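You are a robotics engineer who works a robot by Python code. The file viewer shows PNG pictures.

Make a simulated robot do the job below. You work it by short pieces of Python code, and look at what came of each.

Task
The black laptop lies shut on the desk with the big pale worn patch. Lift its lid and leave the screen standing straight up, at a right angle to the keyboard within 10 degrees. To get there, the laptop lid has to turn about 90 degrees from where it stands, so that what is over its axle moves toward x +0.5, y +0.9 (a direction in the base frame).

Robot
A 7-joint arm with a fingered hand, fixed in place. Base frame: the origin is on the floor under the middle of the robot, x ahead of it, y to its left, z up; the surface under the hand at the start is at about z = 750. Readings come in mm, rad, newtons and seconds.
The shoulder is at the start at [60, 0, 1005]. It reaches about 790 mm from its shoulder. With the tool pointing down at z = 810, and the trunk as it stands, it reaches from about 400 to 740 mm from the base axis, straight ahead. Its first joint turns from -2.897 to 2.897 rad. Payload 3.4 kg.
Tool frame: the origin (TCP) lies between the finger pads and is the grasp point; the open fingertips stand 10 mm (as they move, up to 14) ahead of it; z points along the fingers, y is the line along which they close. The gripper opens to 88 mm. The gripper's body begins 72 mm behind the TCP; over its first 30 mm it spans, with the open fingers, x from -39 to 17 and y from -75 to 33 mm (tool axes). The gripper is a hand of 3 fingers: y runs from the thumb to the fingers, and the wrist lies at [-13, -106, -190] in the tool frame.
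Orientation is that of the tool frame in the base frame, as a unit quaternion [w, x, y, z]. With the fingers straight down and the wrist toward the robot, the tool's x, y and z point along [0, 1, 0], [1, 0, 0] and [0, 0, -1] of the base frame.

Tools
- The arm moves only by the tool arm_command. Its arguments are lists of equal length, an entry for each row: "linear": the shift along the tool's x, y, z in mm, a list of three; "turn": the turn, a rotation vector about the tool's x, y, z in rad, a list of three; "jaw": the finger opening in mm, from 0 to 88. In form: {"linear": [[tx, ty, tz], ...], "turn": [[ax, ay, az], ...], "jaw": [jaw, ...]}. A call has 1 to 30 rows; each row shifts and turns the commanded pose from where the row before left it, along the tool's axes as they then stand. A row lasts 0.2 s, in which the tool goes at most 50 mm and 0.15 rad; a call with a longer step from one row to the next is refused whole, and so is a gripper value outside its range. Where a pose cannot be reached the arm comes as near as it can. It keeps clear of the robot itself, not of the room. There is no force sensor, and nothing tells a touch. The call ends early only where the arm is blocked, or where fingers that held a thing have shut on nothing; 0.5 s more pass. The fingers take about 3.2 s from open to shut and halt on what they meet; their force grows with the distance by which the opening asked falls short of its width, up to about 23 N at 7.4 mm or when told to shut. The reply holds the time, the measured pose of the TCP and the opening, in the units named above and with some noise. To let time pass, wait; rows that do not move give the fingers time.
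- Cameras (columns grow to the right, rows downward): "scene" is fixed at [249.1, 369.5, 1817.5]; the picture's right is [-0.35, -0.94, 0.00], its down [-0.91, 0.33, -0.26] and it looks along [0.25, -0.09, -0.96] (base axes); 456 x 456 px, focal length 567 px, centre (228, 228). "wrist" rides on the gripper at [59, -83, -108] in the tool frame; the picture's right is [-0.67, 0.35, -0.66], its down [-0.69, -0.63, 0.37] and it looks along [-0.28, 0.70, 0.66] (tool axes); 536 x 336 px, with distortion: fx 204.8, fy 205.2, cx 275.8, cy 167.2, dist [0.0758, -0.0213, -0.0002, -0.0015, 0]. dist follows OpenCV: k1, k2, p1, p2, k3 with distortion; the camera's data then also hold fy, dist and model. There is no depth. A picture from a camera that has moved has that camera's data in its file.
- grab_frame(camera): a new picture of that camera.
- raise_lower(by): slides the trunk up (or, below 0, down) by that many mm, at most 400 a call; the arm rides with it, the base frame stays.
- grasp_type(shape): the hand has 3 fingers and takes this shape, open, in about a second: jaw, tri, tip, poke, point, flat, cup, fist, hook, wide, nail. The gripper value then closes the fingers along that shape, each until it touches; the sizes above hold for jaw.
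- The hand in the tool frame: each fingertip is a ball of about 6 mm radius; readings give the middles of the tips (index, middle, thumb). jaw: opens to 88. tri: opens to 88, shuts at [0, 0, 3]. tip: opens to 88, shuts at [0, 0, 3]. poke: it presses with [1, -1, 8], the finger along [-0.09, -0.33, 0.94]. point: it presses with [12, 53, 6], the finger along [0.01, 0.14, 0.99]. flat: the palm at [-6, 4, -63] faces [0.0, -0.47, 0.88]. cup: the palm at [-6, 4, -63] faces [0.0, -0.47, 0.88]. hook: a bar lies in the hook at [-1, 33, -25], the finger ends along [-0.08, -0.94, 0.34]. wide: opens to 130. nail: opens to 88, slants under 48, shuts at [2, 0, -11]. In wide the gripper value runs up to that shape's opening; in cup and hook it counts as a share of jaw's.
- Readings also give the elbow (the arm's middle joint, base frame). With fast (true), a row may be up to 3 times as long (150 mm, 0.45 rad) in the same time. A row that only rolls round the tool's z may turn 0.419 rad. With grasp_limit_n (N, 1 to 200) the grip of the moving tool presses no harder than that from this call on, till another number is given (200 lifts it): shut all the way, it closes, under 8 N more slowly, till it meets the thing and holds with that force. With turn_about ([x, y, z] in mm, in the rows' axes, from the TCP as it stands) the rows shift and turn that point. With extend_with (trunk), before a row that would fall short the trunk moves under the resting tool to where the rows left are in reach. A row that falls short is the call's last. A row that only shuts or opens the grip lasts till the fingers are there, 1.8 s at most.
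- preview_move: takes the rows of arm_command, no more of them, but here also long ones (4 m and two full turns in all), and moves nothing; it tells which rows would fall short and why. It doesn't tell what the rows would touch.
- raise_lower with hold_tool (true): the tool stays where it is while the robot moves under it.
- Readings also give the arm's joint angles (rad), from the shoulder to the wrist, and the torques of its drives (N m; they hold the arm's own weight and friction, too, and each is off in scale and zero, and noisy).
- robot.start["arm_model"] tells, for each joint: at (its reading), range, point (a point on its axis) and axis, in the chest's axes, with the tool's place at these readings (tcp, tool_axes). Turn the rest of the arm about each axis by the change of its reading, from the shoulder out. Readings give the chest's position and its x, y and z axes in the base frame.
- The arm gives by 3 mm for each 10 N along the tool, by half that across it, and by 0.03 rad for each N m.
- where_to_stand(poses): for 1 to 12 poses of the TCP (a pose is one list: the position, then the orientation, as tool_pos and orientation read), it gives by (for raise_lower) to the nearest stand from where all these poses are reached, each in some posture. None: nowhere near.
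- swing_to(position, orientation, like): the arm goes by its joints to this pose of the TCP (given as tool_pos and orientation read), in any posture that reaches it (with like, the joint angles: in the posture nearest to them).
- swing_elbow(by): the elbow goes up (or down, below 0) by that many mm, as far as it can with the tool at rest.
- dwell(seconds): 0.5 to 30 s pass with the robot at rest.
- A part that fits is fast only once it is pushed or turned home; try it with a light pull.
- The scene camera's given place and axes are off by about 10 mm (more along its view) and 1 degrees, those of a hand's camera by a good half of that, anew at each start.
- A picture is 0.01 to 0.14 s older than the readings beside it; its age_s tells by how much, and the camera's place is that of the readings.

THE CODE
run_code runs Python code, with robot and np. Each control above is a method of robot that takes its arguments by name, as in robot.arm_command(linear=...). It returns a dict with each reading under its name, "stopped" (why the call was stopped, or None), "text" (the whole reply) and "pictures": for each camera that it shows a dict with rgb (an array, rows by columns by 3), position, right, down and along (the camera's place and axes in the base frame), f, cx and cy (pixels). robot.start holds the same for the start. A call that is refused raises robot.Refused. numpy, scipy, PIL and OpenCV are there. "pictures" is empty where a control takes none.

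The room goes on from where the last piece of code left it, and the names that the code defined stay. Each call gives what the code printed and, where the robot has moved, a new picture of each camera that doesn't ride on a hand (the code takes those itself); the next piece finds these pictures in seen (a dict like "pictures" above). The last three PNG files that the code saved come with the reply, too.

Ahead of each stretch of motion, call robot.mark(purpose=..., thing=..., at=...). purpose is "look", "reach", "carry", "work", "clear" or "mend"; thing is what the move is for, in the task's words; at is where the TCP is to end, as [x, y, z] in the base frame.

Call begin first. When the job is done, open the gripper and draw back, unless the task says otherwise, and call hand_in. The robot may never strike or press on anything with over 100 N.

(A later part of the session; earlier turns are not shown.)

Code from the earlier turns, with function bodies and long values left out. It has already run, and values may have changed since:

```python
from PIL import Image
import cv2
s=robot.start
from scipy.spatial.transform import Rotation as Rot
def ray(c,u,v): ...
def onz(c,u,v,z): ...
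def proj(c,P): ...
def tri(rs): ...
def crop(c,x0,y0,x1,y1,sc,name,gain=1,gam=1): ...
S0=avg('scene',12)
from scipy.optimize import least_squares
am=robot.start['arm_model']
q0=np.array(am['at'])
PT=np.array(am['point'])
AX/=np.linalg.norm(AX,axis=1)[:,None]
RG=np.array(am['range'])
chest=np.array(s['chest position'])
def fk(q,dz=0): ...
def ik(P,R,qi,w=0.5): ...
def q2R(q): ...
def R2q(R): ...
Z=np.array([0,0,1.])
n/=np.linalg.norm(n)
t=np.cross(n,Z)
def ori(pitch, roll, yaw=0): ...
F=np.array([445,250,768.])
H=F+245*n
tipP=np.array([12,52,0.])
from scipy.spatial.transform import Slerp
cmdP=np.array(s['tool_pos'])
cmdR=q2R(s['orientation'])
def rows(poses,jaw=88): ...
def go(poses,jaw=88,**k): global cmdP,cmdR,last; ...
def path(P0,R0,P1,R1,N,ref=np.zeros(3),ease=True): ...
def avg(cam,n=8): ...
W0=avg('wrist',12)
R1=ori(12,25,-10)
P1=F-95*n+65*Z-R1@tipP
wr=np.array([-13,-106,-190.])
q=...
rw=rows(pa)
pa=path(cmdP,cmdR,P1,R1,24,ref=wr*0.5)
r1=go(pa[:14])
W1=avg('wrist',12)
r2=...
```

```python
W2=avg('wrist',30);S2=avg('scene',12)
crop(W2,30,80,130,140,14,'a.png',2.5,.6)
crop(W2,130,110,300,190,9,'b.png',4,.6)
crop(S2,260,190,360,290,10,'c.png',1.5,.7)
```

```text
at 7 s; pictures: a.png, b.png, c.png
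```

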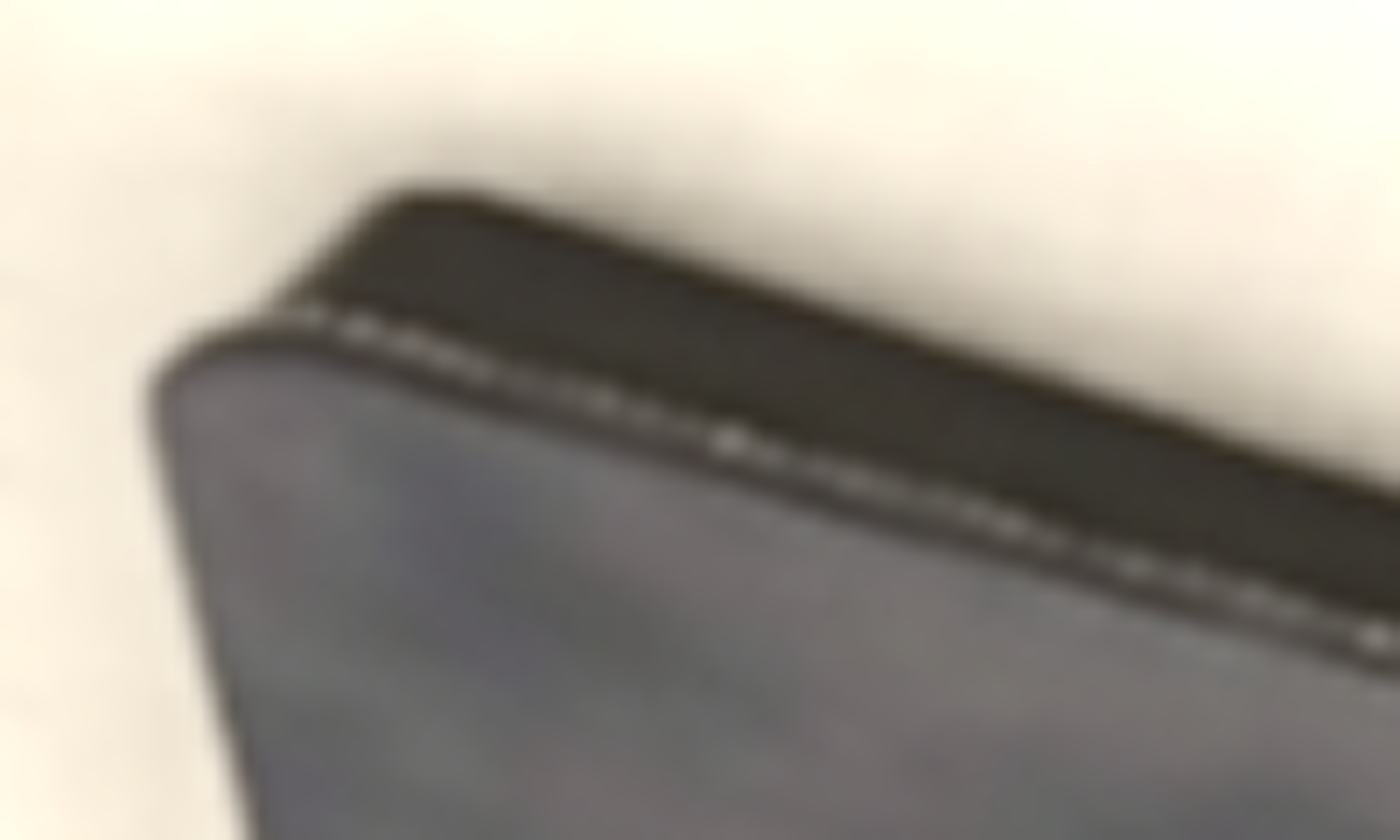

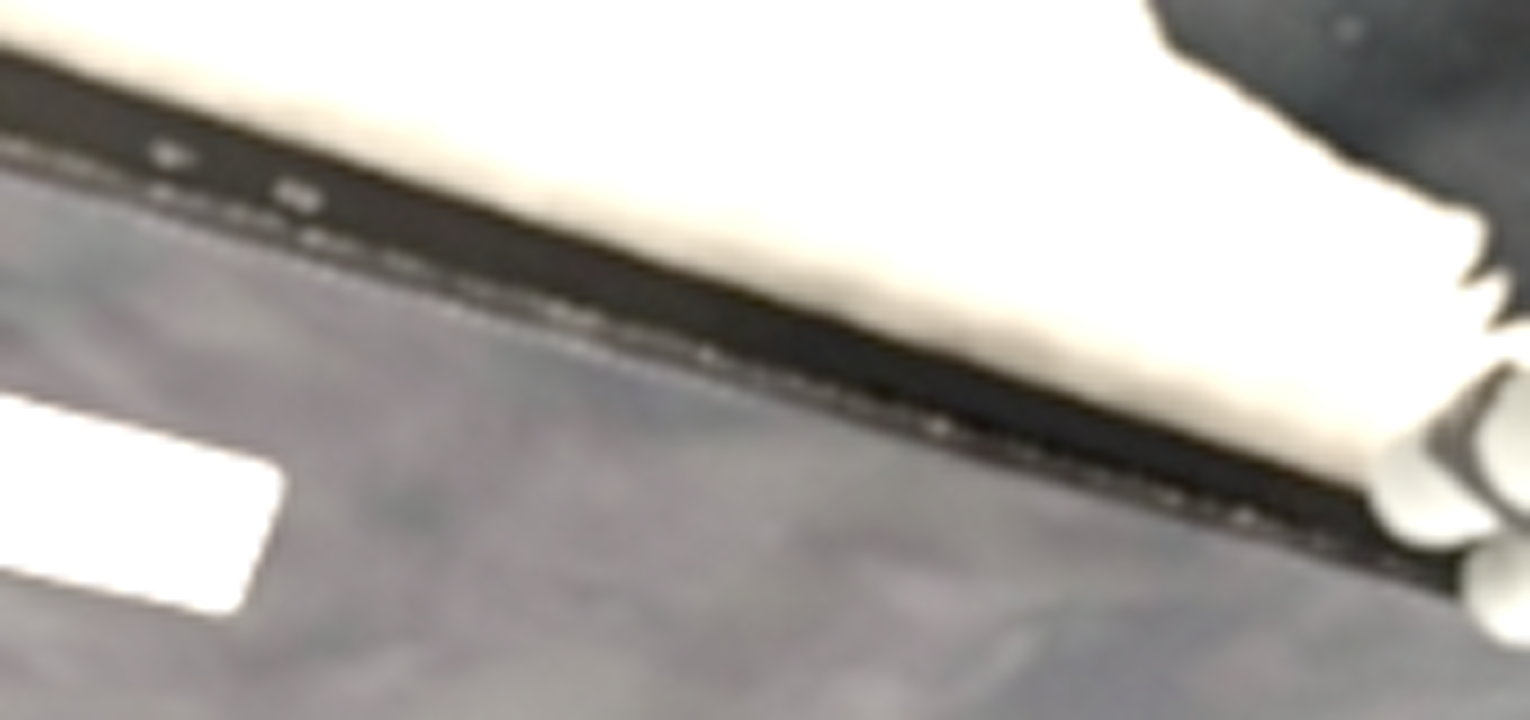

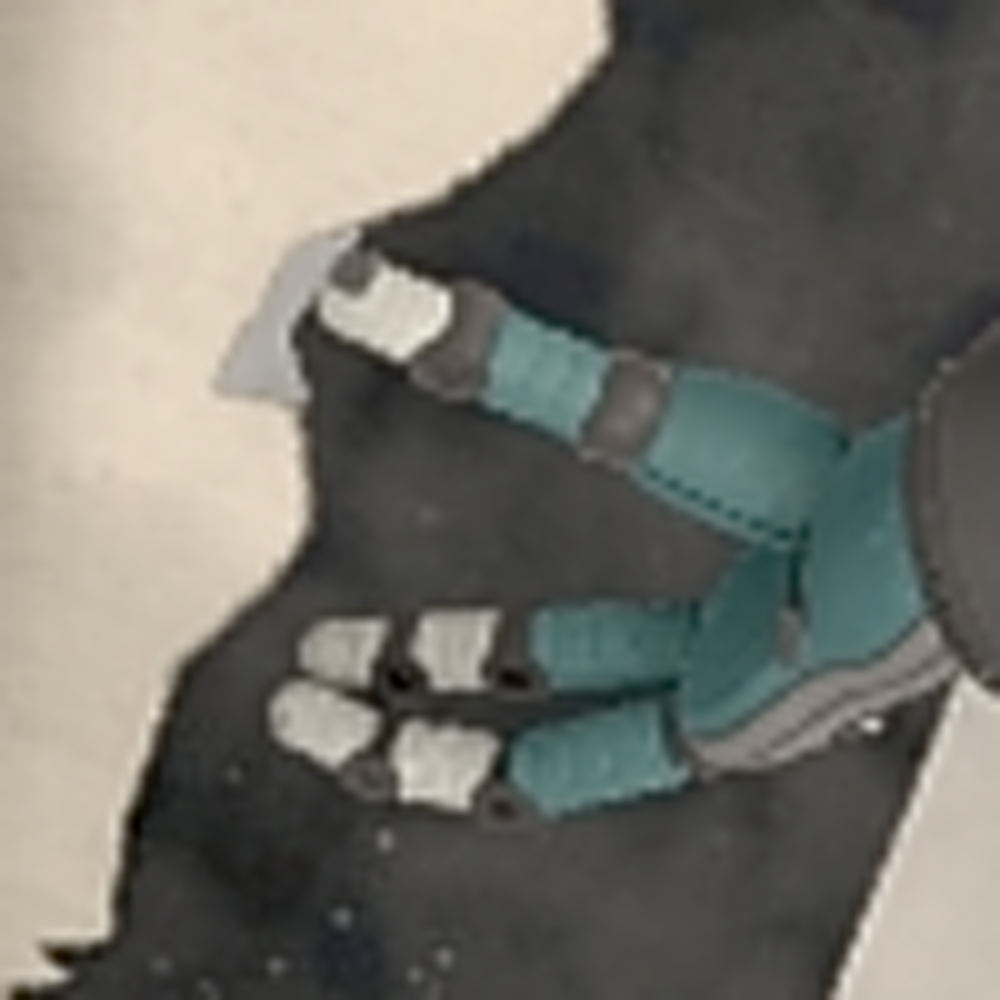

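```python
def topv(c,z,x0=100,y0=-50,N=800,res=1.0):
    xs,ys=np.meshgrid(x0+res*np.arange(N),y0+res*np.arange(N))
    P=np.c_[xs.ravel(),ys.ravel(),np.full(xs.size,z)]
    uv=pj(c,P).astype(np.float32).reshape(N,N,2)
    return cv2.remap(c['rgb'].astype(np.float32),uv[...,0],uv[...,1],cv2.INTER_CUBIC)
def pj(c,P):
    P=np.atleast_2d(np.array(P,float))-c['position']
    d=P@c['along'];x=P@c['right']/d;y=P@c['down']/d
    if 'dist' in c:
        k1,k2,p1,p2,k3=c['dist'];r2=x*x+y*y;g=1+k1*r2+k2*r2*r2
        u=c['cx']+c['f']*(x*g+2*p1*x*y+p2*(r2+2*x*x));v=c['cy']+c['fy']*(y*g+p1*(r2+2*y*y)+2*p2*x*y)
        u[(r2>3.2)|(d<0)]=-100
        return np.c_[u,v]
    return np.c_[c['cx']+c['f']*x,c['cy']+c['f']*y]
def disp(im,g=1.5,gam=.7): return (255*np.clip(im*g/255,0,1)**gam).astype(np.uint8)
tv=[topv(c,750) for c in (S0,W0,W1,W2)]
Image.fromarray(disp(np.vstack([np.hstack(tv[:2]),np.hstack(tv[2:])]))).save('a.png')
Rm=q2R(r2['orientation']);Pm=np.array(r2['tool_pos'])
tipsW=Pm+np.array(r2['fingertips'])@Rm.T
print(pj(W2,tipsW)*3+1, (pj(S2,tipsW)-[260,190])*10+5)
print(Rm.T@(W2['position']-Pm),[Rm.T@W2[k] for k in('right','down','along')])
print(robot.grab_frame(camera='wrist')['text'])
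```

```text
[[862.247 481.964]
 [888.877 513.931]
 [709.912 835.906]] [[430.654 707.035]
 [395.658 766.598]
 [457.001 343.954]]
[  58.692  -82.88  -108.655] [array([-0.668,  0.349, -0.657]), array([-0.687, -0.629,  0.364]), array([-0.286,  0.695,  0.66 ])]
taken
at 7 s; pictures: a.png
```

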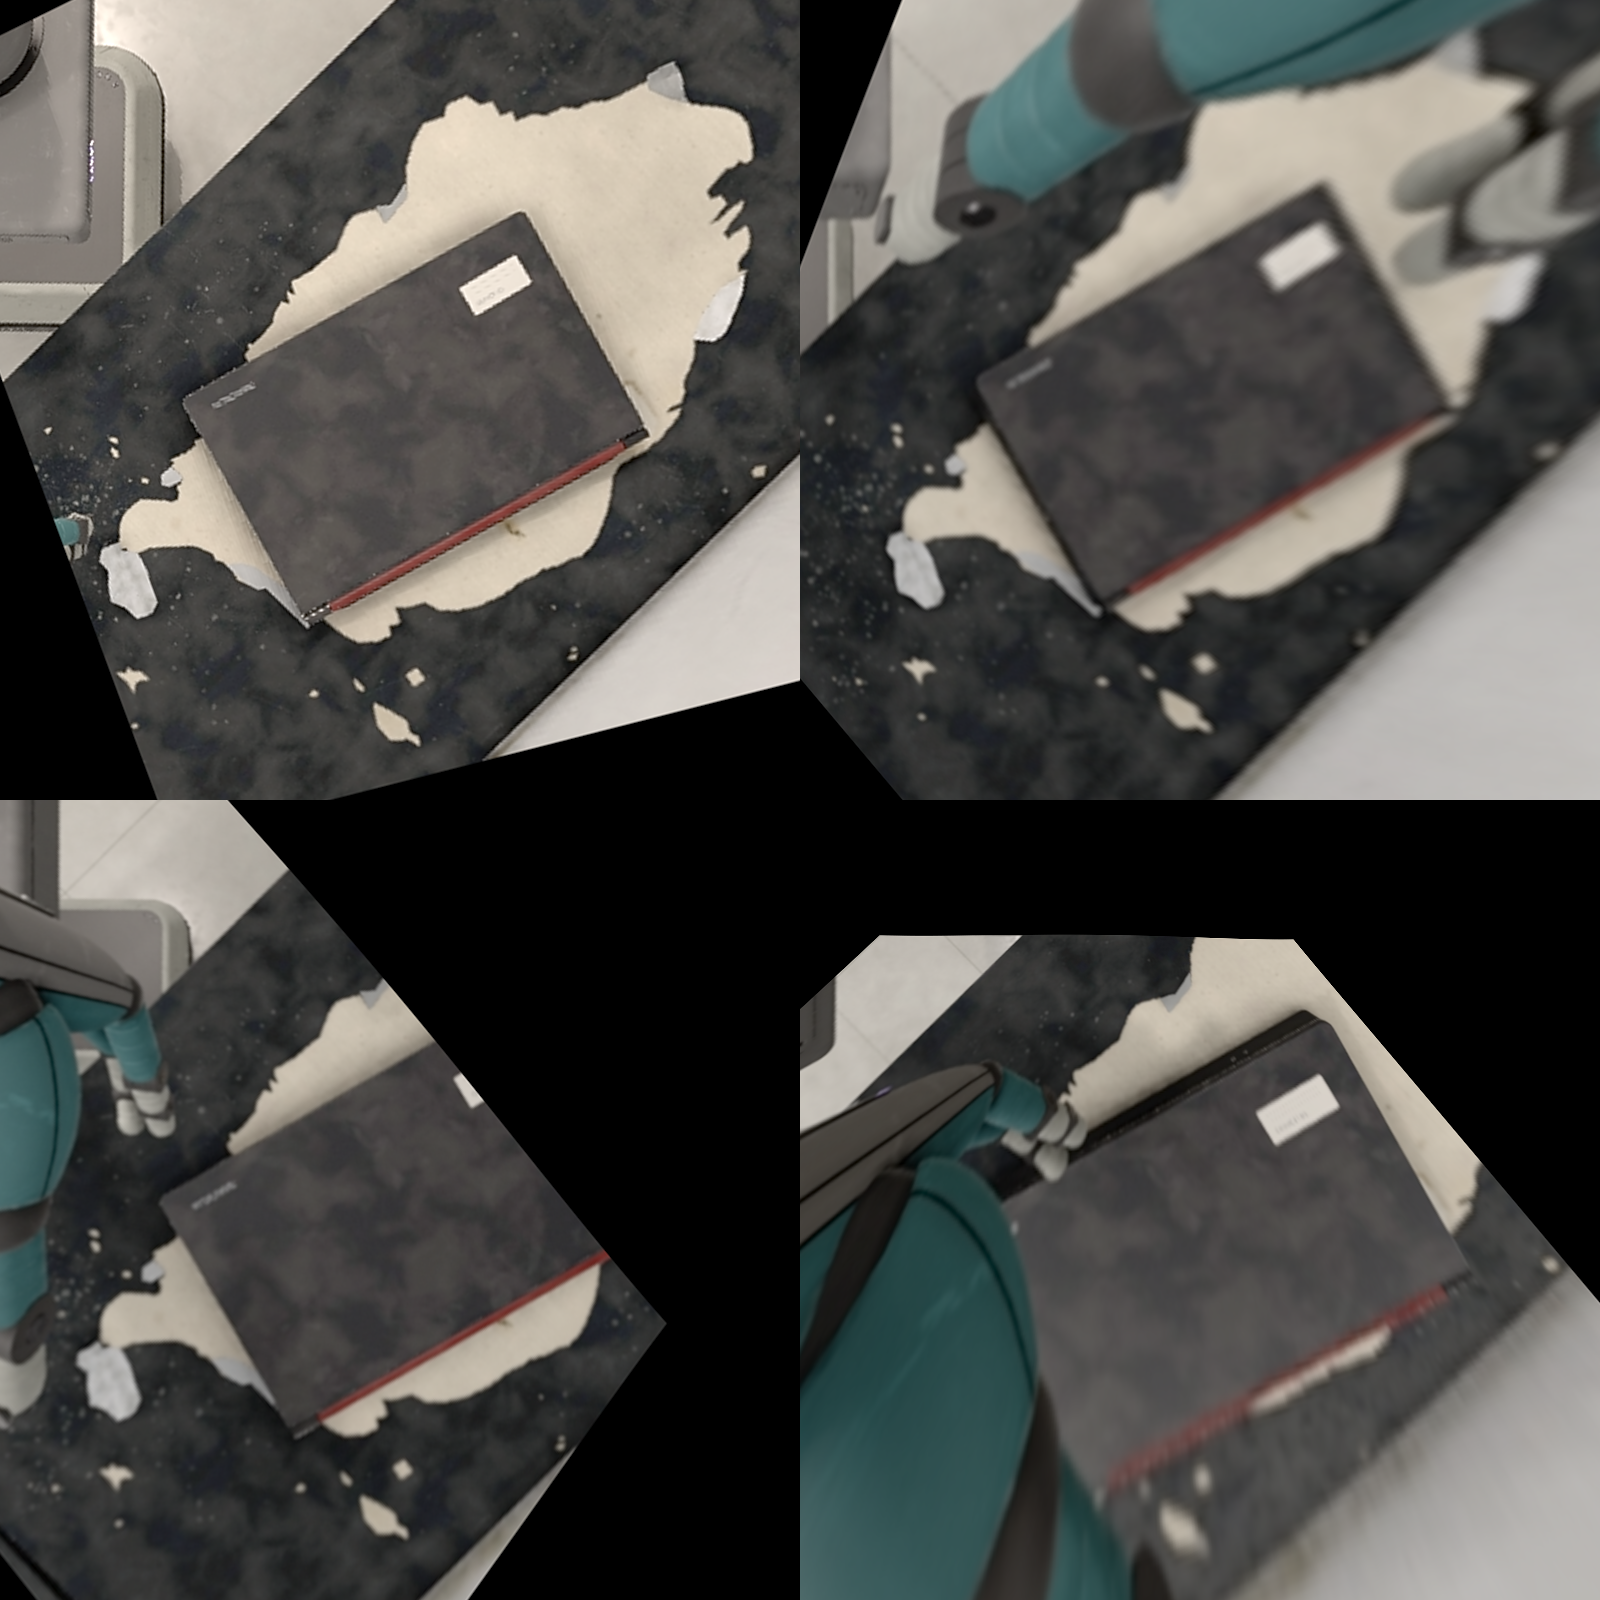

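```python
from scipy.ndimage import gaussian_filter
hm=np.zeros((336,536),np.uint8)
cv2.fillPoly(hm,[(np.array([(830,470),(930,410),(1070,360),(1260,395),(1608,560),(1608,1008),(1380,1008),(1180,730),(960,840),(830,905),(710,945),(655,910),(670,830),(760,745),(870,680),(920,580),(865,550)])/3).astype(np.int32)],1)
for c in (W0,W1,W2): c['hm']=hm
def corr(c,d):
    c=dict(c);B=np.c_[c['right'],c['down'],c['along']];U,_,Vt=np.linalg.svd(B);B=U@Vt
    c['position']=c['position']+B@d[:3];B=B@Rot.from_rotvec(d[3:6]).as_matrix()
    c['right'],c['down'],c['along']=B.T;return c
def onzv(c,uv,z):
    uv=np.atleast_2d(uv).astype(float)
    if 'dist' in c:
        K=np.array([[c['f'],0,c['cx']],[0,c['fy'],c['cy']],[0,0,1]])
        xy=cv2.undistortPointsIter(uv[:,None],K,np.array(c['dist']),None,None,(3,50,1e-9))[:,0] if hasattr(cv2,'undistortPointsIter') else cv2.undistortPoints(uv[:,None],K,np.array(c['dist']))[:,0]
    else: xy=(uv-[c['cx'],c['cy']])/c['f']
    d=xy[:,:1]*c['right']+xy[:,1:]*c['down']+c['along']
    return c['position']+d*((z-c['position'][2])/d[:,2])[:,None]
lidm=np.zeros((456,456),np.uint8);cv2.fillPoly(lidm,[np.array([(141,147),(261,165),(233,361),(102,340)])],1)
lapm=np.zeros((456,456),np.uint8);cv2.fillPoly(lapm,[np.array([(135,146),(262,164),(234,362),(94,340)])],1)
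deskm=np.zeros((456,456),np.uint8);cv2.fillPoly(deskm,[np.array([(156,2),(395,2),(445,22),(275,453),(200,453),(200,432),(165,432),(165,453),(2,453),(2,280)])],1)
deskm[cv2.dilate(lapm,np.ones((5,5)))>0]=0
def samp(m,uv): 
    u=np.round(uv[:,0]).astype(int);v=np.round(uv[:,1]).astype(int);ok=(u>=1)&(v>=1)&(u<m.shape[1]-1)&(v<m.shape[0]-1)
    o=np.zeros(len(u),bool);o[ok]=m[v[ok],u[ok]]>0;return o
xs,ys=np.meshgrid(100+np.arange(800.),-50+np.arange(800.))
def match(Sc,Wc,z,kind,zl,sr,hw=16,thr=.75):
    P=np.c_[xs.ravel(),ys.ravel(),np.full(xs.size,z)]
    ok=samp(lidm if kind else deskm,pj(Sc,P))&samp(1-Wc['hm'],pj(Wc,P))
    if not kind:
        Q=P+(Wc['position']-P)*((zl-z)/(Wc['position'][2]-z))
        ok&=~samp(cv2.dilate(lapm,np.ones((5,5))),pj(Sc,Q))
    ok=cv2.erode(ok.reshape(800,800).astype(np.uint8),np.ones((2*hw+3,2*hw+3)))
    A=gaussian_filter(topv(Sc,z).mean(2),1.3);B=gaussian_filter(topv(Wc,z).mean(2),1.0)
    ok[:hw+sr+1]=0;ok[-hw-sr-1:]=0;ok[:,:hw+sr+1]=0;ok[:,-hw-sr-1:]=0
    pts=cv2.goodFeaturesToTrack(np.log(A+10),90,0.002,16,mask=ok,blockSize=13)
    out=[]
    if pts is None: return out
    for x,y in pts[:,0].astype(int):
        m=cv2.matchTemplate(B[y-hw-sr:y+hw+sr+1,x-hw-sr:x+hw+sr+1],A[y-hw:y+hw+1,x-hw:x+hw+1],cv2.TM_CCOEFF_NORMED)
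        j,i=np.unravel_index(m.argmax(),m.shape)
        if m[j,i]<thr or min(i,j)==0 or max(i,j)==2*sr: continue
        dx=.5*(m[j,i-1]-m[j,i+1])/(m[j,i-1]-2*m[j,i]+m[j,i+1]);dy=.5*(m[j-1,i]-m[j+1,i])/(m[j-1,i]-2*m[j,i]+m[j+1,i])
        out.append(np.r_[pj(Sc,[100+x,-50+y,z])[0],pj(Wc,[100+x+i-sr+dx,-50+y+j-sr+dy,z])[0],kind])
    return out
Ws=[W0,W1,W2]
tipobsW=(np.array([(868,490),(897,525),(714,869)])-1)/3
tipobsS=(np.array([(335,652),(303,714),(358,300)])-5)/10+[260,190]
def cams(x):
    Sc=corr(S0,x[:6]);Sc['cx']=Sc['cy']=227.5
    return Sc,[corr(corr(w,x[6:12]),x[14+6*i:20+6*i]) for i,w in enumerate(Ws)]
def res(x,M):
    Sc,Wc=cams(x);o=[]
    for w,m in zip(Wc,M):
        o.append((pj(w,onzv(Sc,m[:,:2],np.where(m[:,4]>0,x[13],x[12])))-m[:,2:4]).ravel()/.4)
    o+= [(pj(corr(W2,x[6:12]),tipsW)-tipobsW).ravel()/1.0,(pj(Sc,tipsW)-tipobsS).ravel()/.7]
    o+=[x[:3]/10,x[3:6]/.017,x[6:9]/6,x[9:12]/.01,[(x[12]-750)/10]]
    for i in range(len(Ws)): o+=[x[14+6*i:17+6*i]/.7,x[17+6*i:20+6*i]/.002]
    return np.concatenate(o)
x=np.zeros(14+6*len(Ws));x[12:14]=750,775
for sr in (26,8,4,4):
    Sc,Wc=cams(x)
    M=[np.array(match(Sc,w,x[12],0,x[13],sr)+match(Sc,w,x[13],1,x[13],sr)) for w in Wc]
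    r=least_squares(res,x,args=(M,),loss='cauchy' if sr<20 else 'soft_l1',f_scale=2,x_scale='jac');x=r.x
    print([ (len(m),m[:,4].sum()) for m in M],np.median(abs(r.fun)),x[:14])
print(x[14:].reshape(-1,6));print(np.sqrt(np.diag(np.linalg.inv(r.jac.T@r.jac)))[:14])
Sc,Wc=cams(x)
print(pj(corr(W2,x[6:12]),tipsW)-tipobsW,pj(Sc,tipsW)-tipobsS)
```

```text
code8:23: RuntimeWarning: invalid value encountered in cast
  u=np.round(uv[:,0]).astype(int);v=np.round(uv[:,1]).astype(int);ok=(u>=1)&(v>=1)&(u<m.shape[1]-1)&(v<m.shape[0]-1)
[(177, np.float64(89.0)), (176, np.float64(87.0)), (128, np.float64(76.0))] 0.3159180603162781 [  7.67   -5.489  -5.048  -0.012   0.007   0.011  -0.341  -2.868   5.154
  -0.001  -0.007   0.002 751.041 777.865]
[(174, np.float64(86.0)), (178, np.float64(88.0)), (114, np.float64(74.0))] 0.3041672777045079 [  2.462  -5.706  -6.288  -0.012   0.012   0.009  -0.547  -2.959   4.815
  -0.001  -0.006   0.002 750.679 777.438]
[(166, np.float64(80.0)), (175, np.float64(88.0)), (106, np.float64(70.0))] 0.28141933081474946 [  3.109  -5.081  -6.424  -0.012   0.011   0.009  -0.601  -2.967   4.765
  -0.001  -0.005   0.001 750.656 777.485]
[(166, np.float64(80.0)), (175, np.float64(88.0)), (107, np.float64(70.0))] 0.27718646594664165 [  3.295  -5.584  -6.306  -0.012   0.011   0.009  -0.577  -2.985   4.782
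  -0.001  -0.006   0.002 750.634 777.45 ]
[[ 0.18  -0.143  0.015  0.     0.001 -0.001]
 [ 0.84   0.122  0.394  0.001 -0.    -0.001]
 [-0.126  0.091 -0.343 -0.001 -0.     0.002]]
[2.551 2.162 2.11  0.002 0.002 0.002 0.469 0.472 0.815 0.002 0.002 0.002
 0.896 0.867]
[[ 0.208  0.458]
 [-0.352 -0.394]
 [-0.712 -0.158]] [[ 0.516  0.253]
 [ 0.28   0.01 ]
 [ 0.36  -0.322]]
at 7 s; pictures: none, as the robot has not moved
```

```python
zd,zl=x[12],x[13]
def plane(c,O,a,b,ra,rb,res):
    A,B=np.meshgrid(np.arange(ra[0],ra[1],res),np.arange(rb[0],rb[1],res))
    P=O+A.reshape(-1,1)*a+B.reshape(-1,1)*b
    uv=pj(c,P).astype(np.float32).reshape(*A.shape,2)
    return cv2.remap(c['rgb'].astype(np.float32),uv[...,0],uv[...,1],cv2.INTER_CUBIC)
def edge(c,O,a,b,ta,rb,w=8):
    im=plane(c,O,a,b,(ta-w,ta+w),rb,.25).mean(2).mean(1);g=abs(np.gradient(gaussian_filter(im,2)));return rb[0]+.25*g.argmax()
O=np.array([445,250,zl])
for nm,c in zip(['S','W0','W1'],[Sc]+Wc):
    print(nm,'front',[(ta,edge(c,O,t,n,ta,(-25,15))) for ta in(-110,-60,0,60,110,160)])
    print(nm,'right',[(ta,edge(c,O,n,t,ta,(170,210))) for ta in(20,80,140,200)])
    print(nm,'left',[(ta,edge(c,O,n,t,ta,(-215,-170))) for ta in(60,100,140,180)])
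print('W2 right',[(ta,edge(Wc[2],O,n,t,ta,(170,210))) for ta in(20,80,140,200)])
ims=[plane(c,O,t,-n,(-220,220),(-270,50),.55) for c in [Sc]+Wc]
Image.fromarray(disp(np.vstack([np.hstack(ims[:2]),np.hstack(ims[2:])]))).save('a.png')
```

```text
S front [(-110, np.float64(-23.75)), (-60, np.float64(-9.75)), (0, np.float64(-10.75)), (60, np.float64(-11.25)), (110, np.float64(-12.0)), (160, np.float64(-12.75))]
S right [(20, np.float64(182.75)), (80, np.float64(183.25)), (140, np.float64(184.0)), (200, np.float64(184.5))]
S left [(60, np.float64(-199.75)), (100, np.float64(-199.25)), (140, np.float64(-198.5)), (180, np.float64(-198.25))]
W0 front [(-110, np.float64(-8.75)), (-60, np.float64(-9.0)), (0, np.float64(-10.0)), (60, np.float64(-10.75)), (110, np.float64(-10.75)), (160, np.float64(-11.0))]
W0 right [(20, np.float64(180.75)), (80, np.float64(180.0)), (140, np.float64(180.5)), (200, np.float64(181.0))]
W0 left [(60, np.float64(-209.25)), (100, np.float64(-208.75)), (140, np.float64(-208.5)), (180, np.float64(-207.75))]
W1 front [(-110, np.float64(-11.0)), (-60, np.float64(-11.25)), (0, np.float64(-12.25)), (60, np.float64(-12.5)), (110, np.float64(-25.0)), (160, np.float64(-25.0))]
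W1 right [(20, np.float64(170.0)), (80, np.float64(170.0)), (140, np.float64(170.0)), (200, np.float64(170.0))]
W1 left [(60, np.float64(-199.0)), (100, np.float64(-198.25)), (140, np.float64(-197.75)), (180, np.float64(-197.25))]
W2 right [(20, np.float64(182.25)), (80, np.float64(183.0)), (140, np.float64(183.75)), (200, np.float64(183.75))]
at 7 s; pictures: a.png
```

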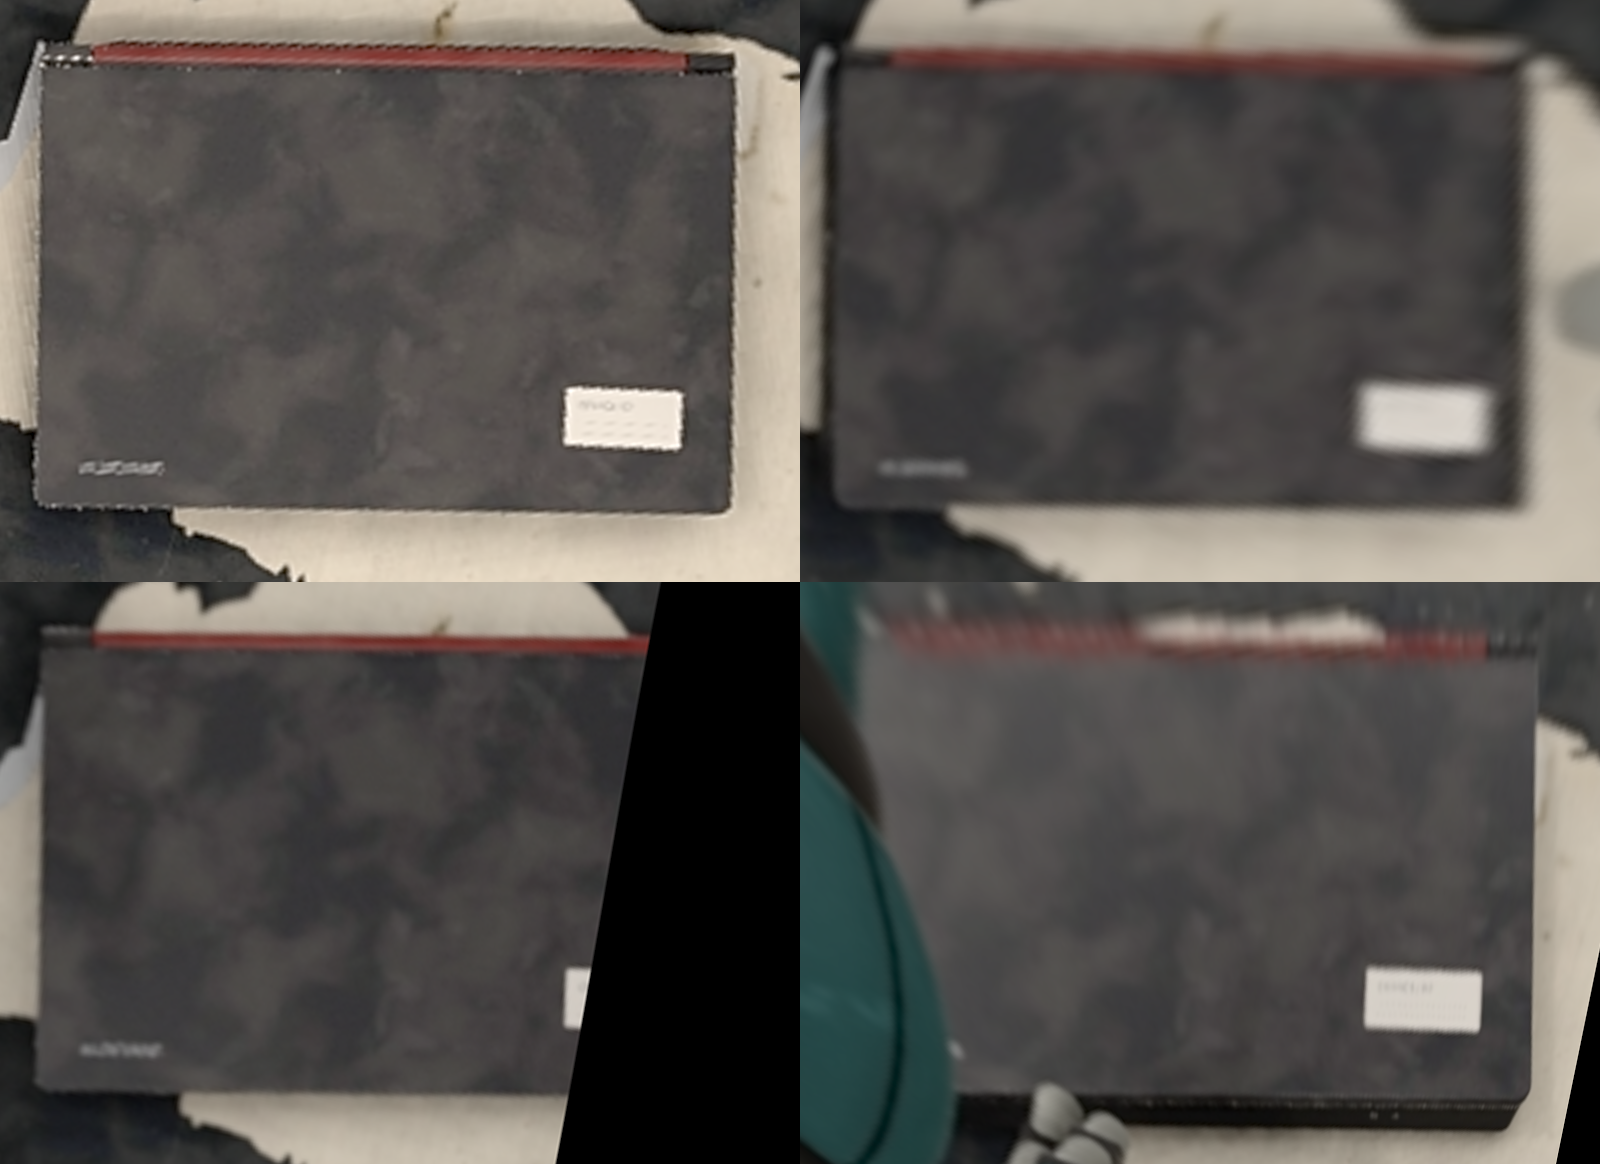

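```python
F=O-8.8*t-10.5*n
Rz=Rot.from_rotvec(-0.0125*Z).as_matrix();n=Rz@n;t=Rz@t
print(F,n,t)
im=plane(Wc[2],F,t,-Z,(-100,210),(-15,45),.2)
Image.fromarray(disp(im,4,.7)).save('a.png')
for ta in (-10,30,70,150):
    pr=plane(Wc[2],F,t,-Z,(ta-15,ta+15),(-5,32),1).mean(2).mean(1);print(ta,pr.round().astype(int).tolist())
B=np.c_[t,n,Z];print((Wc[2]['position']-F)@B,(Wc[1]['position']-F)@B,(Wc[0]['position']-F)@B,(Sc['position']-F)@B)
im=plane(Wc[0],F-191*t,-n,-Z,(-280,30),(-15,45),.2)
Image.fromarray(disp(im,4,.7)).save('b.png')
```

```text
[432.2   245.117 777.45 ] [0.498 0.867 0.   ] [ 0.867 -0.498  0.   ]
-10 [21, 21, 21, 22, 22, 20, 16, 12, 9, 8, 9, 8, 5, 3, 2, 2, 2, 3, 3, 3, 3, 2, 2, 3, 6, 13, 21, 29, 34, 37, 39, 41, 44, 47, 51, 54, 58]
30 [24, 24, 24, 23, 22, 20, 15, 10, 8, 8, 9, 8, 5, 3, 2, 2, 2, 3, 3, 3, 3, 3, 2, 2, 5, 11, 19, 27, 32, 36, 38, 41, 44, 48, 52, 56, 59]
70 [20, 20, 20, 21, 23, 25, 23, 18, 13, 12, 15, 15, 11, 7, 4, 4, 4, 5, 5, 5, 5, 4, 4, 4, 7, 17, 29, 40, 46, 50, 52, 55, 58, 61, 64, 67, 70]
150 [27, 27, 27, 26, 26, 26, 23, 17, 12, 14, 17, 17, 13, 8, 7, 7, 8, 8, 8, 8, 8, 7, 7, 6, 8, 17, 30, 43, 51, 56, 59, 62, 66, 70, 73, 76, 79]
[  95.136 -180.059  170.95 ] [-87.411 -64.198 352.685] [-436.388   33.88   532.257] [-216.493   14.038 1047.599]
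at 7 s; pictures: a.png, b.png
```

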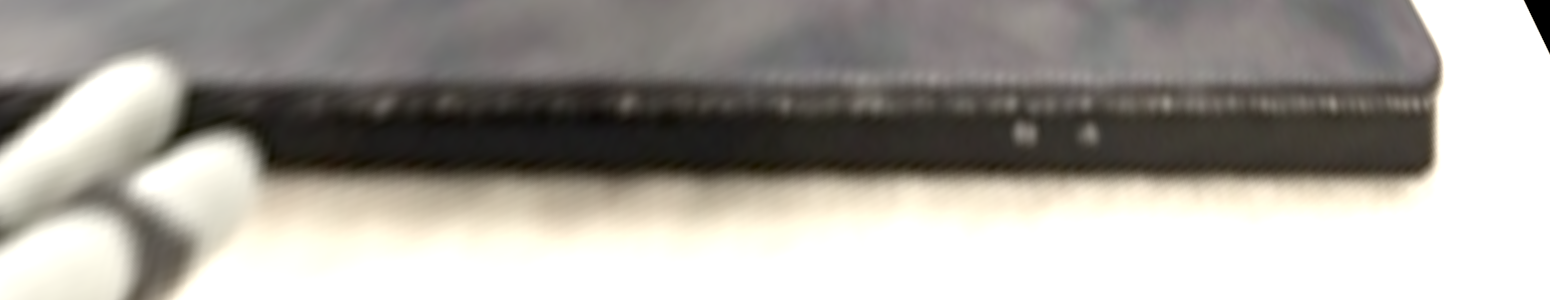

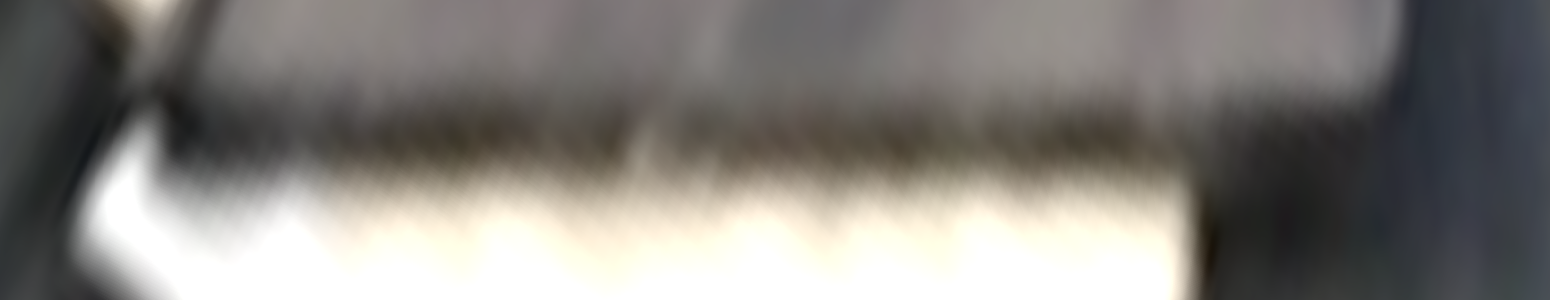

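```python
tipM=np.array([-2.05,49.7,2.15])
B=np.c_[t,n,Z]
def LP(a,b,z): return np.array([F[0],F[1],0])+a*t+b*n+z*Z
def LC(P): return (np.array(P)-[F[0],F[1],0])@B
R2=ori(8,7,7.5)
print((np.array(r2['fingertips'])-tipM)@R2.T@B)
P2=LP(0,-22,770.5)-R2@tipM
pa2=path(cmdP,cmdR,P2,R2,8,ref=tipM)
arc=[]
for th in np.arange(0,91,10):
    a=np.radians(th);R=ori(8-8*th/90,7,7.5)
    arc.append((LP(0,247.5-244*np.cos(a)-6,772+244*np.sin(a))-R@tipM,R))
q=np.array(r2['joint angles'])
for p,r in pa2+arc:
    q,e=ik(p,r,q);print(p.round(),q,round(e,1),fk(q)[2][5].round())
print(robot.preview_move(**rows(pa2+arc))['text'])
```

```text
[[ 7.062 -0.14  -0.005]
 [-7.062  0.14   0.005]
 [12.303 14.187 97.638]]
[416. 174. 879.] [-1.976 -0.599 -1.811  2.379  0.508  0.332  2.029] 0.0 [ 338.   24. 1017.]
[418. 181. 871.] [-2.04  -0.637 -1.858  2.364  0.474  0.297  1.993] 0.0 [ 342.   29. 1008.]
[420. 189. 862.] [-2.11  -0.682 -1.91   2.344  0.432  0.258  1.95 ] 0.0 [346.  36. 998.]
[423. 198. 852.] [-2.18  -0.73  -1.96   2.32   0.387  0.221  1.904] 0.0 [350.  43. 987.]
[425. 207. 842.] [-2.244 -0.776 -2.006  2.293  0.343  0.188  1.859] 0.0 [355.  51. 976.]
[428. 216. 833.] [-2.299 -0.817 -2.045  2.267  0.302  0.162  1.818] 0.0 [359.  57. 966.]
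[429. 223. 825.] [-2.343 -0.851 -2.075  2.243  0.269  0.142  1.784] 0.0 [362.  63. 957.]
[431. 227. 819.] [-2.373 -0.874 -2.095  2.226  0.245  0.129  1.761] 0.0 [365.  67. 951.]
[440. 244. 821.] [-2.459 -0.873 -2.12   2.17   0.261  0.128  1.79 ] 0.0 [375.  84. 953.]
[442. 247. 863.] [-2.391 -0.755 -2.019  2.183  0.307  0.209  1.843] 0.0 [375.  85. 993.]
[447. 256. 904.] [-2.351 -0.653 -1.932  2.152  0.352  0.295  1.905] 0.0 [ 380.   92. 1031.]
[456. 270. 943.] [-2.358 -0.57  -1.884  2.083  0.385  0.376  1.975] 0.0 [ 388.  105. 1067.]
[468. 291. 978.] [-2.429 -0.514 -1.895  1.978  0.393  0.446  2.059] 0.0 [ 399.  123. 1099.]
[ 482.  316. 1008.] [-2.566 -0.495 -1.966  1.843  0.363  0.502  2.161] 0.0 [ 413.  147. 1126.]
[ 499.  346. 1032.] [-2.747 -0.518 -2.072  1.681  0.295  0.547  2.277] 0.0 [ 429.  175. 1148.]
[ 518.  379. 1050.] [-2.862 -0.662 -2.031  1.492 -0.009  0.582  2.53 ] 0.0 [ 448.  206. 1163.]
[ 538.  413. 1061.] [-2.862 -1.058 -1.621  1.356 -0.829  0.723  3.002] 12.8 [ 460.  228. 1166.]
[ 559.  449. 1065.] [-2.862 -1.094 -1.615  1.371 -0.864  0.653  3.002] 49.4 [ 461.  229. 1155.]
would fall short: row 17, 18 (row 17: joint 1, 7 at its end (1 is at the shoulder); short by 17.0 mm and 0.0 rad; another posture of the arm reaches the last pose; with extend_with the robot looks for a place from which the rows are in reach)
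fingertips at the last pose, as now bent (base frame): [[561.0, 451.0, 1016.0], [549.0, 458.0, 1017.0], [567.0, 448.0, 1115.0]]
at 7 s; pictures: scene
```

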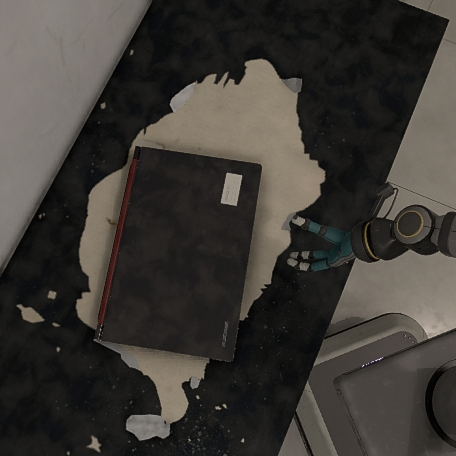

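```python
for tt,pe,re_,ye in [(0,-15,7,7.5),(0,-25,7,7.5),(30,-15,7,7.5),(30,-10,7,7.5),(30,-20,7,7.5),(50,-5,7,7.5)]:
    P2=LP(tt,-22,770.5)-R2@tipM
    pa2=path(cmdP,cmdR,P2,R2,8,ref=tipM);arc=[]
    for th in np.arange(0,96,9.5):
        a=np.radians(th);u=th/90;R=ori(8+(pe-8)*u,7+(re_-7)*u,7.5+(ye-7.5)*u)
        arc.append((LP(tt,247.5-240*np.cos(a)-6,772+240*np.sin(a))-R@tipM,R))
    q=np.array(r2['joint angles'])
    for p,r in pa2+arc: q,e=ik(p,r,q)
    print(tt,pe,q,round(e,1),fk(q)[2][3].round(),robot.preview_move(**rows(pa2+arc))['text'][:130])
qc=np.array(r2['joint angles'])
P2=LP(0,-40,790)-R2@tipM
for q2 in (0.1,0.3,0.5):
    qt,e=ik(P2,R2,np.array([-1.3,q2,-1.0,2.3,1.7,.6,.8]));print(qt,e)
    for u in np.linspace(0,1,6):
        p,r,pts=fk(qc+(qt-qc)*u);print('   ',LC(p+r@tipM).round(),pts[3].round())
    q=qt
    for th in np.arange(0,96,9.5):
        a=np.radians(th);R=ori(8-8*th/90,7,7.5)
        q,e=ik(LP(0,247.5-240*np.cos(a)-6,772+240*np.sin(a))-R@tipM,R,q)
    print(' end',q,e)
```

```text
0 -15 [-2.862 -1.285 -1.571  1.421 -1.039  0.392  2.998] 31.1 [ 309.  -37. 1078.] would fall short: row 19 (row 19: joint 1 at its end (1 is at the shoulder); short by 37.0 mm and 0.035 rad; another posture of th
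0 -25 [-2.862 -1.397 -1.571  1.439 -0.972  0.212  2.817] 15.7 [ 316.  -38. 1049.] would fall short: row 19 (row 19: joint 1 at its end (1 is at the shoulder); short by 24.0 mm and 0.035 rad; another posture of th
30 -15 [-2.862 -1.306 -1.571  1.341 -0.915  0.431  2.838] 32.4 [ 311.  -37. 1072.] would fall short: row 18, 19 (row 18: joint 1 at its end (1 is at the shoulder); short by 5.0 mm and 0.0 rad; another posture of t
30 -10 [-2.862 -1.262 -1.571  1.336 -0.945  0.512  2.909] 42.9 [ 308.  -36. 1083.] would fall short: row 18, 19 (row 18: joint 1 at its end (1 is at the shoulder); short by 16.0 mm and 0.017 rad; another posture o
30 -20 [-2.862 -1.356 -1.571  1.346 -0.852  0.347  2.728] 23.6 [ 314.  -38. 1060.] would fall short: row 19 (row 19: joint 1 at its end (1 is at the shoulder); short by 33.0 mm and 0.052 rad; another posture of th
50 -5 [-2.862 -1.239 -1.571  1.283 -0.925  0.611  2.895] 57.0 [ 306.  -36. 1089.] would fall short: row 18, 19 (row 18: joint 1 at its end (1 is at the shoulder); short by 34.0 mm and 0.017 rad; another posture o
[-0.958  0.548 -0.817  2.286  1.719  1.018  0.877] 0.0015100069457284159
    [ -0. -78. 838.] [ 147. -129. 1216.]
    [ 16. -76. 880.] [ 110.  -86. 1247.]
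    [ 17. -68. 895.] [  93.  -31. 1263.]
    [ 11. -55. 881.] [  99.   28. 1262.]
    [  5. -44. 843.] [ 127.   78. 1246.]
    [ -0. -40. 790.] [ 170.  112. 1215.]
 end [-0.919  0.923 -0.783  0.838  1.424  1.037  2.143] 0.001697692892750066
[-0.984  0.563 -0.846  2.286  1.729  1.036  0.88 ] 0.0012894594859158876
    [ -0. -78. 838.] [ 147. -129. 1216.]
    [ 16. -76. 879.] [ 111.  -85. 1248.]
    [ 16. -68. 894.] [  94.  -29. 1263.]
    [ 10. -55. 881.] [  99.   30. 1262.]
    [  4. -43. 843.] [ 126.   82. 1245.]
    [ -0. -40. 790.] [ 169.  117. 1212.]
 end [-0.929  0.931 -0.812  0.838  1.449  1.047  2.142] 0.0016985762823490092
[-1.014  0.582 -0.877  2.286  1.741  1.056  0.884] 0.0010807408043588455
    [ -0. -78. 838.] [ 147. -129. 1216.]
    [ 15. -77. 878.] [ 111.  -85. 1248.]
    [ 14. -68. 893.] [  94.  -27. 1263.]
    [  8. -55. 880.] [  99.   33. 1262.]
    [  2. -43. 843.] [ 126.   86. 1244.]
    [ -0. -40. 790.] [ 168.  122. 1210.]
 end [-0.94   0.941 -0.845  0.838  1.476  1.057  2.14 ] 0.0016991690182119204
at 7 s; pictures: scene
```

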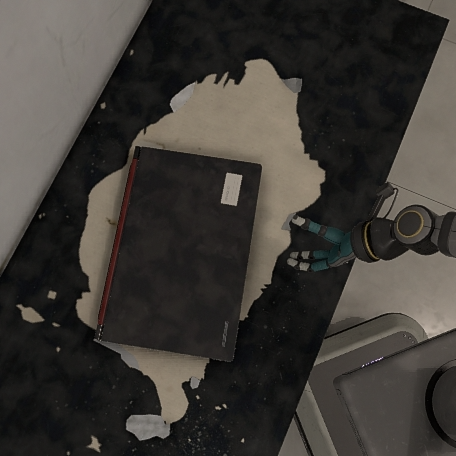

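```python
P2=LP(0,-35,783)-R2@tipM
qt,e=ik(P2,R2,np.array([-.96,.55,-.82,2.29,1.72,1.02,.88]));print(qt,e)
robot.mark(purpose='reach',thing='laptop lid',at=P2.tolist())
r3=robot.swing_to(position=P2.tolist(),orientation=R2q(R2),like=qt.tolist())
print(r3['text']);cmdP,cmdR=P2.copy(),R2.copy()
def tips(r): return LC(np.array(r['tool_pos'])+np.array(r['fingertips'])@q2R(r['orientation']).T)
print(tips(r3))
W3=avg('wrist',30);W3['hm']=hm
crop(W3,0,0,536,336,3,'a.png',1.5,.7)
```

```text
[-0.952  0.582 -0.799  2.269  1.751  1.023  0.867] 0.0001168406327828716
time_s: 9.2
tool_pos: [423.3, 215.5, 830.8]
orientation: [-0.649, 0.731, -0.191, 0.087]
width: 87.5
shape: jaw
fingertips: [[4.9, 49.0, 1.1], [-9.0, 50.4, 3.2], [-0.1, -49.7, 0.9]]
joint angles: [-0.897, 0.555, -0.744, 2.269, 1.726, 0.993, 0.862]
joint torques: [0.32, -6.92, -2.16, -2.56, 0.29, 0.37, -0.07]
elbow: [178.8, 107.3, 1211.9]
trunk travel left (down, up): [-478.0, 112.0]
chest position: [-0.4, 0.8, 1004.1]
chest axes: [[1.0, 0.0, 0.0003], [0.0, 1.0, -0.0009], [-0.0003, 0.0009, 1.0]]
[[  6.709 -36.119 781.912]
 [ -7.416 -35.861 781.916]
 [ 11.902 -21.493 879.512]]
at 9 s; pictures: scene, a.png
```

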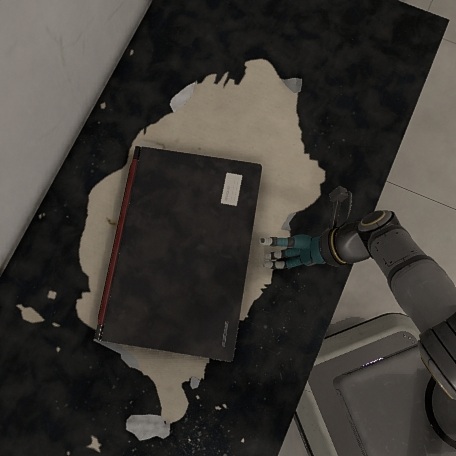

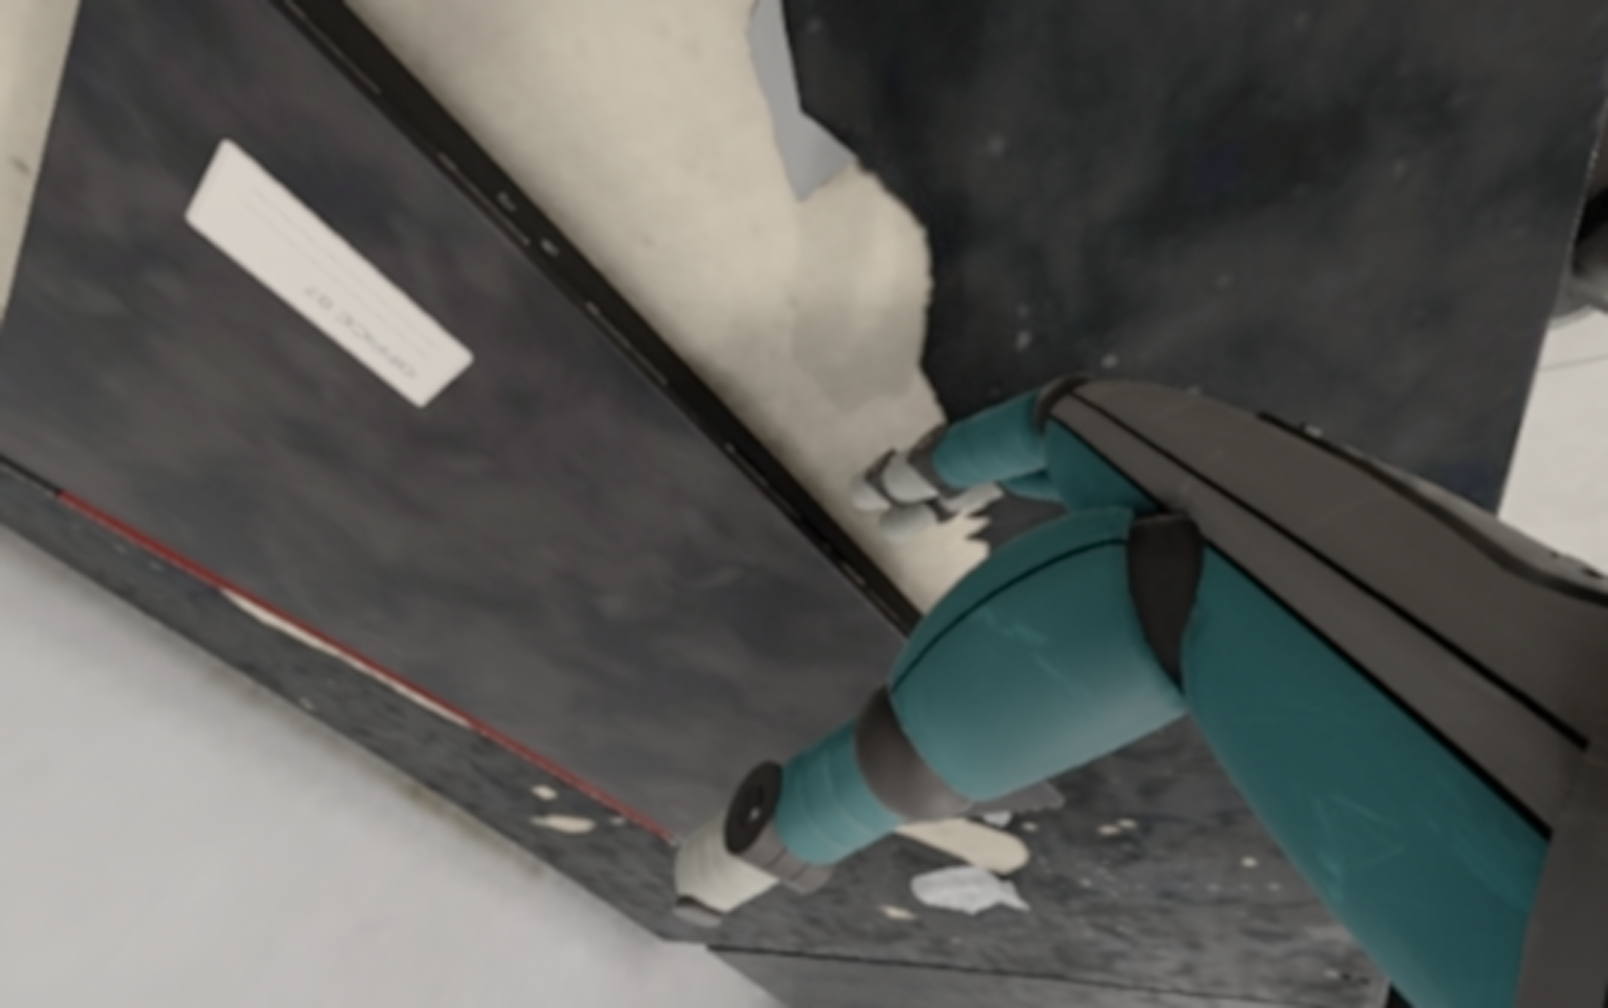

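```python
import warnings;warnings.filterwarnings('ignore')
Ws=[W0,W1,W2,W3];x=np.r_[x[:32],np.zeros(6)]
for sr in (8,4):
    Sc,Wc=cams(x)
    M=[np.array(match(Sc,w,x[12],0,x[13],sr)+match(Sc,w,x[13],1,x[13],sr)) for w in Wc]
    r=least_squares(res,x,args=(M,),loss='cauchy',f_scale=2,x_scale='jac');x=r.x
    print([ (len(m),m[:,4].sum()) for m in M],np.median(abs(r.fun)),x[:14])
print(x[14:].reshape(-1,6));Sc,Wc=cams(x)
ims=[plane(c,F,t,-Z,(-100,210),(-15,45),.2) for c in Wc[2:]]
Image.fromarray(disp(np.vstack(ims),4,.7)).save('a.png')
for c in Wc[2:]:
  print(LC(c['position']))
  for ta in (-10,30,70,150):
    pr=plane(c,F,t,-Z,(ta-15,ta+15),(-5,32),1).mean(2).mean(1);print(ta,pr.round().astype(int).tolist())
F2=F.copy();F2[2]=x[13]
for nm,c in zip(['S','W0','W1'],[Sc]+Wc): print(nm,[float(edge(c,F2,t,n,ta,(-12,12))) for ta in(-60,0,60)])
```

```text
[(169, np.float64(81.0)), (178, np.float64(88.0)), (111, np.float64(70.0)), (86, np.float64(64.0))] 0.31766533617577863 [  1.811  -8.014  -6.2    -0.015   0.013   0.009  -0.541  -3.251   4.565
  -0.002  -0.006   0.002 750.478 777.302]
[(161, np.float64(76.0)), (175, np.float64(88.0)), (104, np.float64(66.0)), (85, np.float64(62.0))] 0.3123890468437196 [  2.361  -9.29   -5.895  -0.016   0.012   0.009  -0.436  -3.264   4.645
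  -0.002  -0.006   0.002 750.444 777.245]
[[ 0.243 -0.19  -0.036  0.001  0.001 -0.002]
 [ 0.608  0.156  0.603  0.001  0.    -0.001]
 [-0.005  0.076 -0.04  -0.001  0.     0.002]
 [ 0.067 -0.082 -0.374 -0.001 -0.001  0.001]]
[  94.916 -180.263  948.097]
-10 [21, 21, 21, 22, 22, 21, 18, 13, 9, 8, 9, 8, 6, 4, 2, 2, 2, 3, 3, 3, 3, 2, 2, 2, 4, 10, 18, 26, 32, 36, 38, 40, 43, 46, 49, 53, 57]
30 [24, 24, 24, 24, 23, 21, 17, 12, 8, 7, 8, 9, 6, 4, 2, 2, 2, 3, 3, 3, 3, 3, 2, 2, 3, 8, 16, 24, 30, 34, 37, 39, 42, 46, 50, 54, 58]
70 [21, 20, 20, 20, 22, 24, 24, 20, 15, 12, 14, 15, 13, 8, 5, 4, 4, 4, 5, 5, 5, 5, 4, 3, 5, 12, 23, 35, 44, 49, 52, 54, 56, 60, 63, 66, 69]
150 [27, 27, 27, 26, 26, 26, 25, 20, 14, 12, 15, 18, 15, 10, 7, 7, 8, 8, 8, 8, 8, 7, 7, 6, 6, 11, 23, 37, 48, 54, 57, 61, 64, 68, 71, 74, 77]
[  87.493 -113.826  917.02 ]
-10 [21, 21, 21, 22, 23, 21, 16, 9, 5, 4, 4, 4, 2, 1, 1, 2, 3, 3, 3, 3, 3, 3, 2, 3, 8, 15, 22, 27, 31, 33, 35, 37, 40, 42, 45, 47, 49]
30 [25, 25, 24, 24, 24, 22, 18, 11, 7, 7, 9, 9, 6, 3, 2, 3, 3, 4, 4, 4, 4, 3, 3, 3, 7, 14, 21, 26, 29, 31, 34, 36, 39, 42, 44, 47, 49]
70 [17, 17, 16, 16, 17, 18, 17, 12, 9, 10, 13, 13, 9, 6, 5, 5, 5, 5, 6, 6, 6, 5, 5, 5, 11, 23, 34, 42, 46, 49, 53, 57, 61, 65, 68, 72, 75]
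150 [25, 25, 25, 25, 24, 25, 21, 13, 9, 8, 11, 13, 9, 7, 7, 7, 7, 7, 7, 7, 7, 7, 7, 6, 9, 21, 34, 41, 44, 47, 50, 53, 56, 59, 61, 63, 65]
S [-0.25, -0.25, -0.25]
W0 [0.75, 0.25, 0.0]
W1 [-1.75, -1.5, -1.25]
at 9 s; pictures: a.png
```

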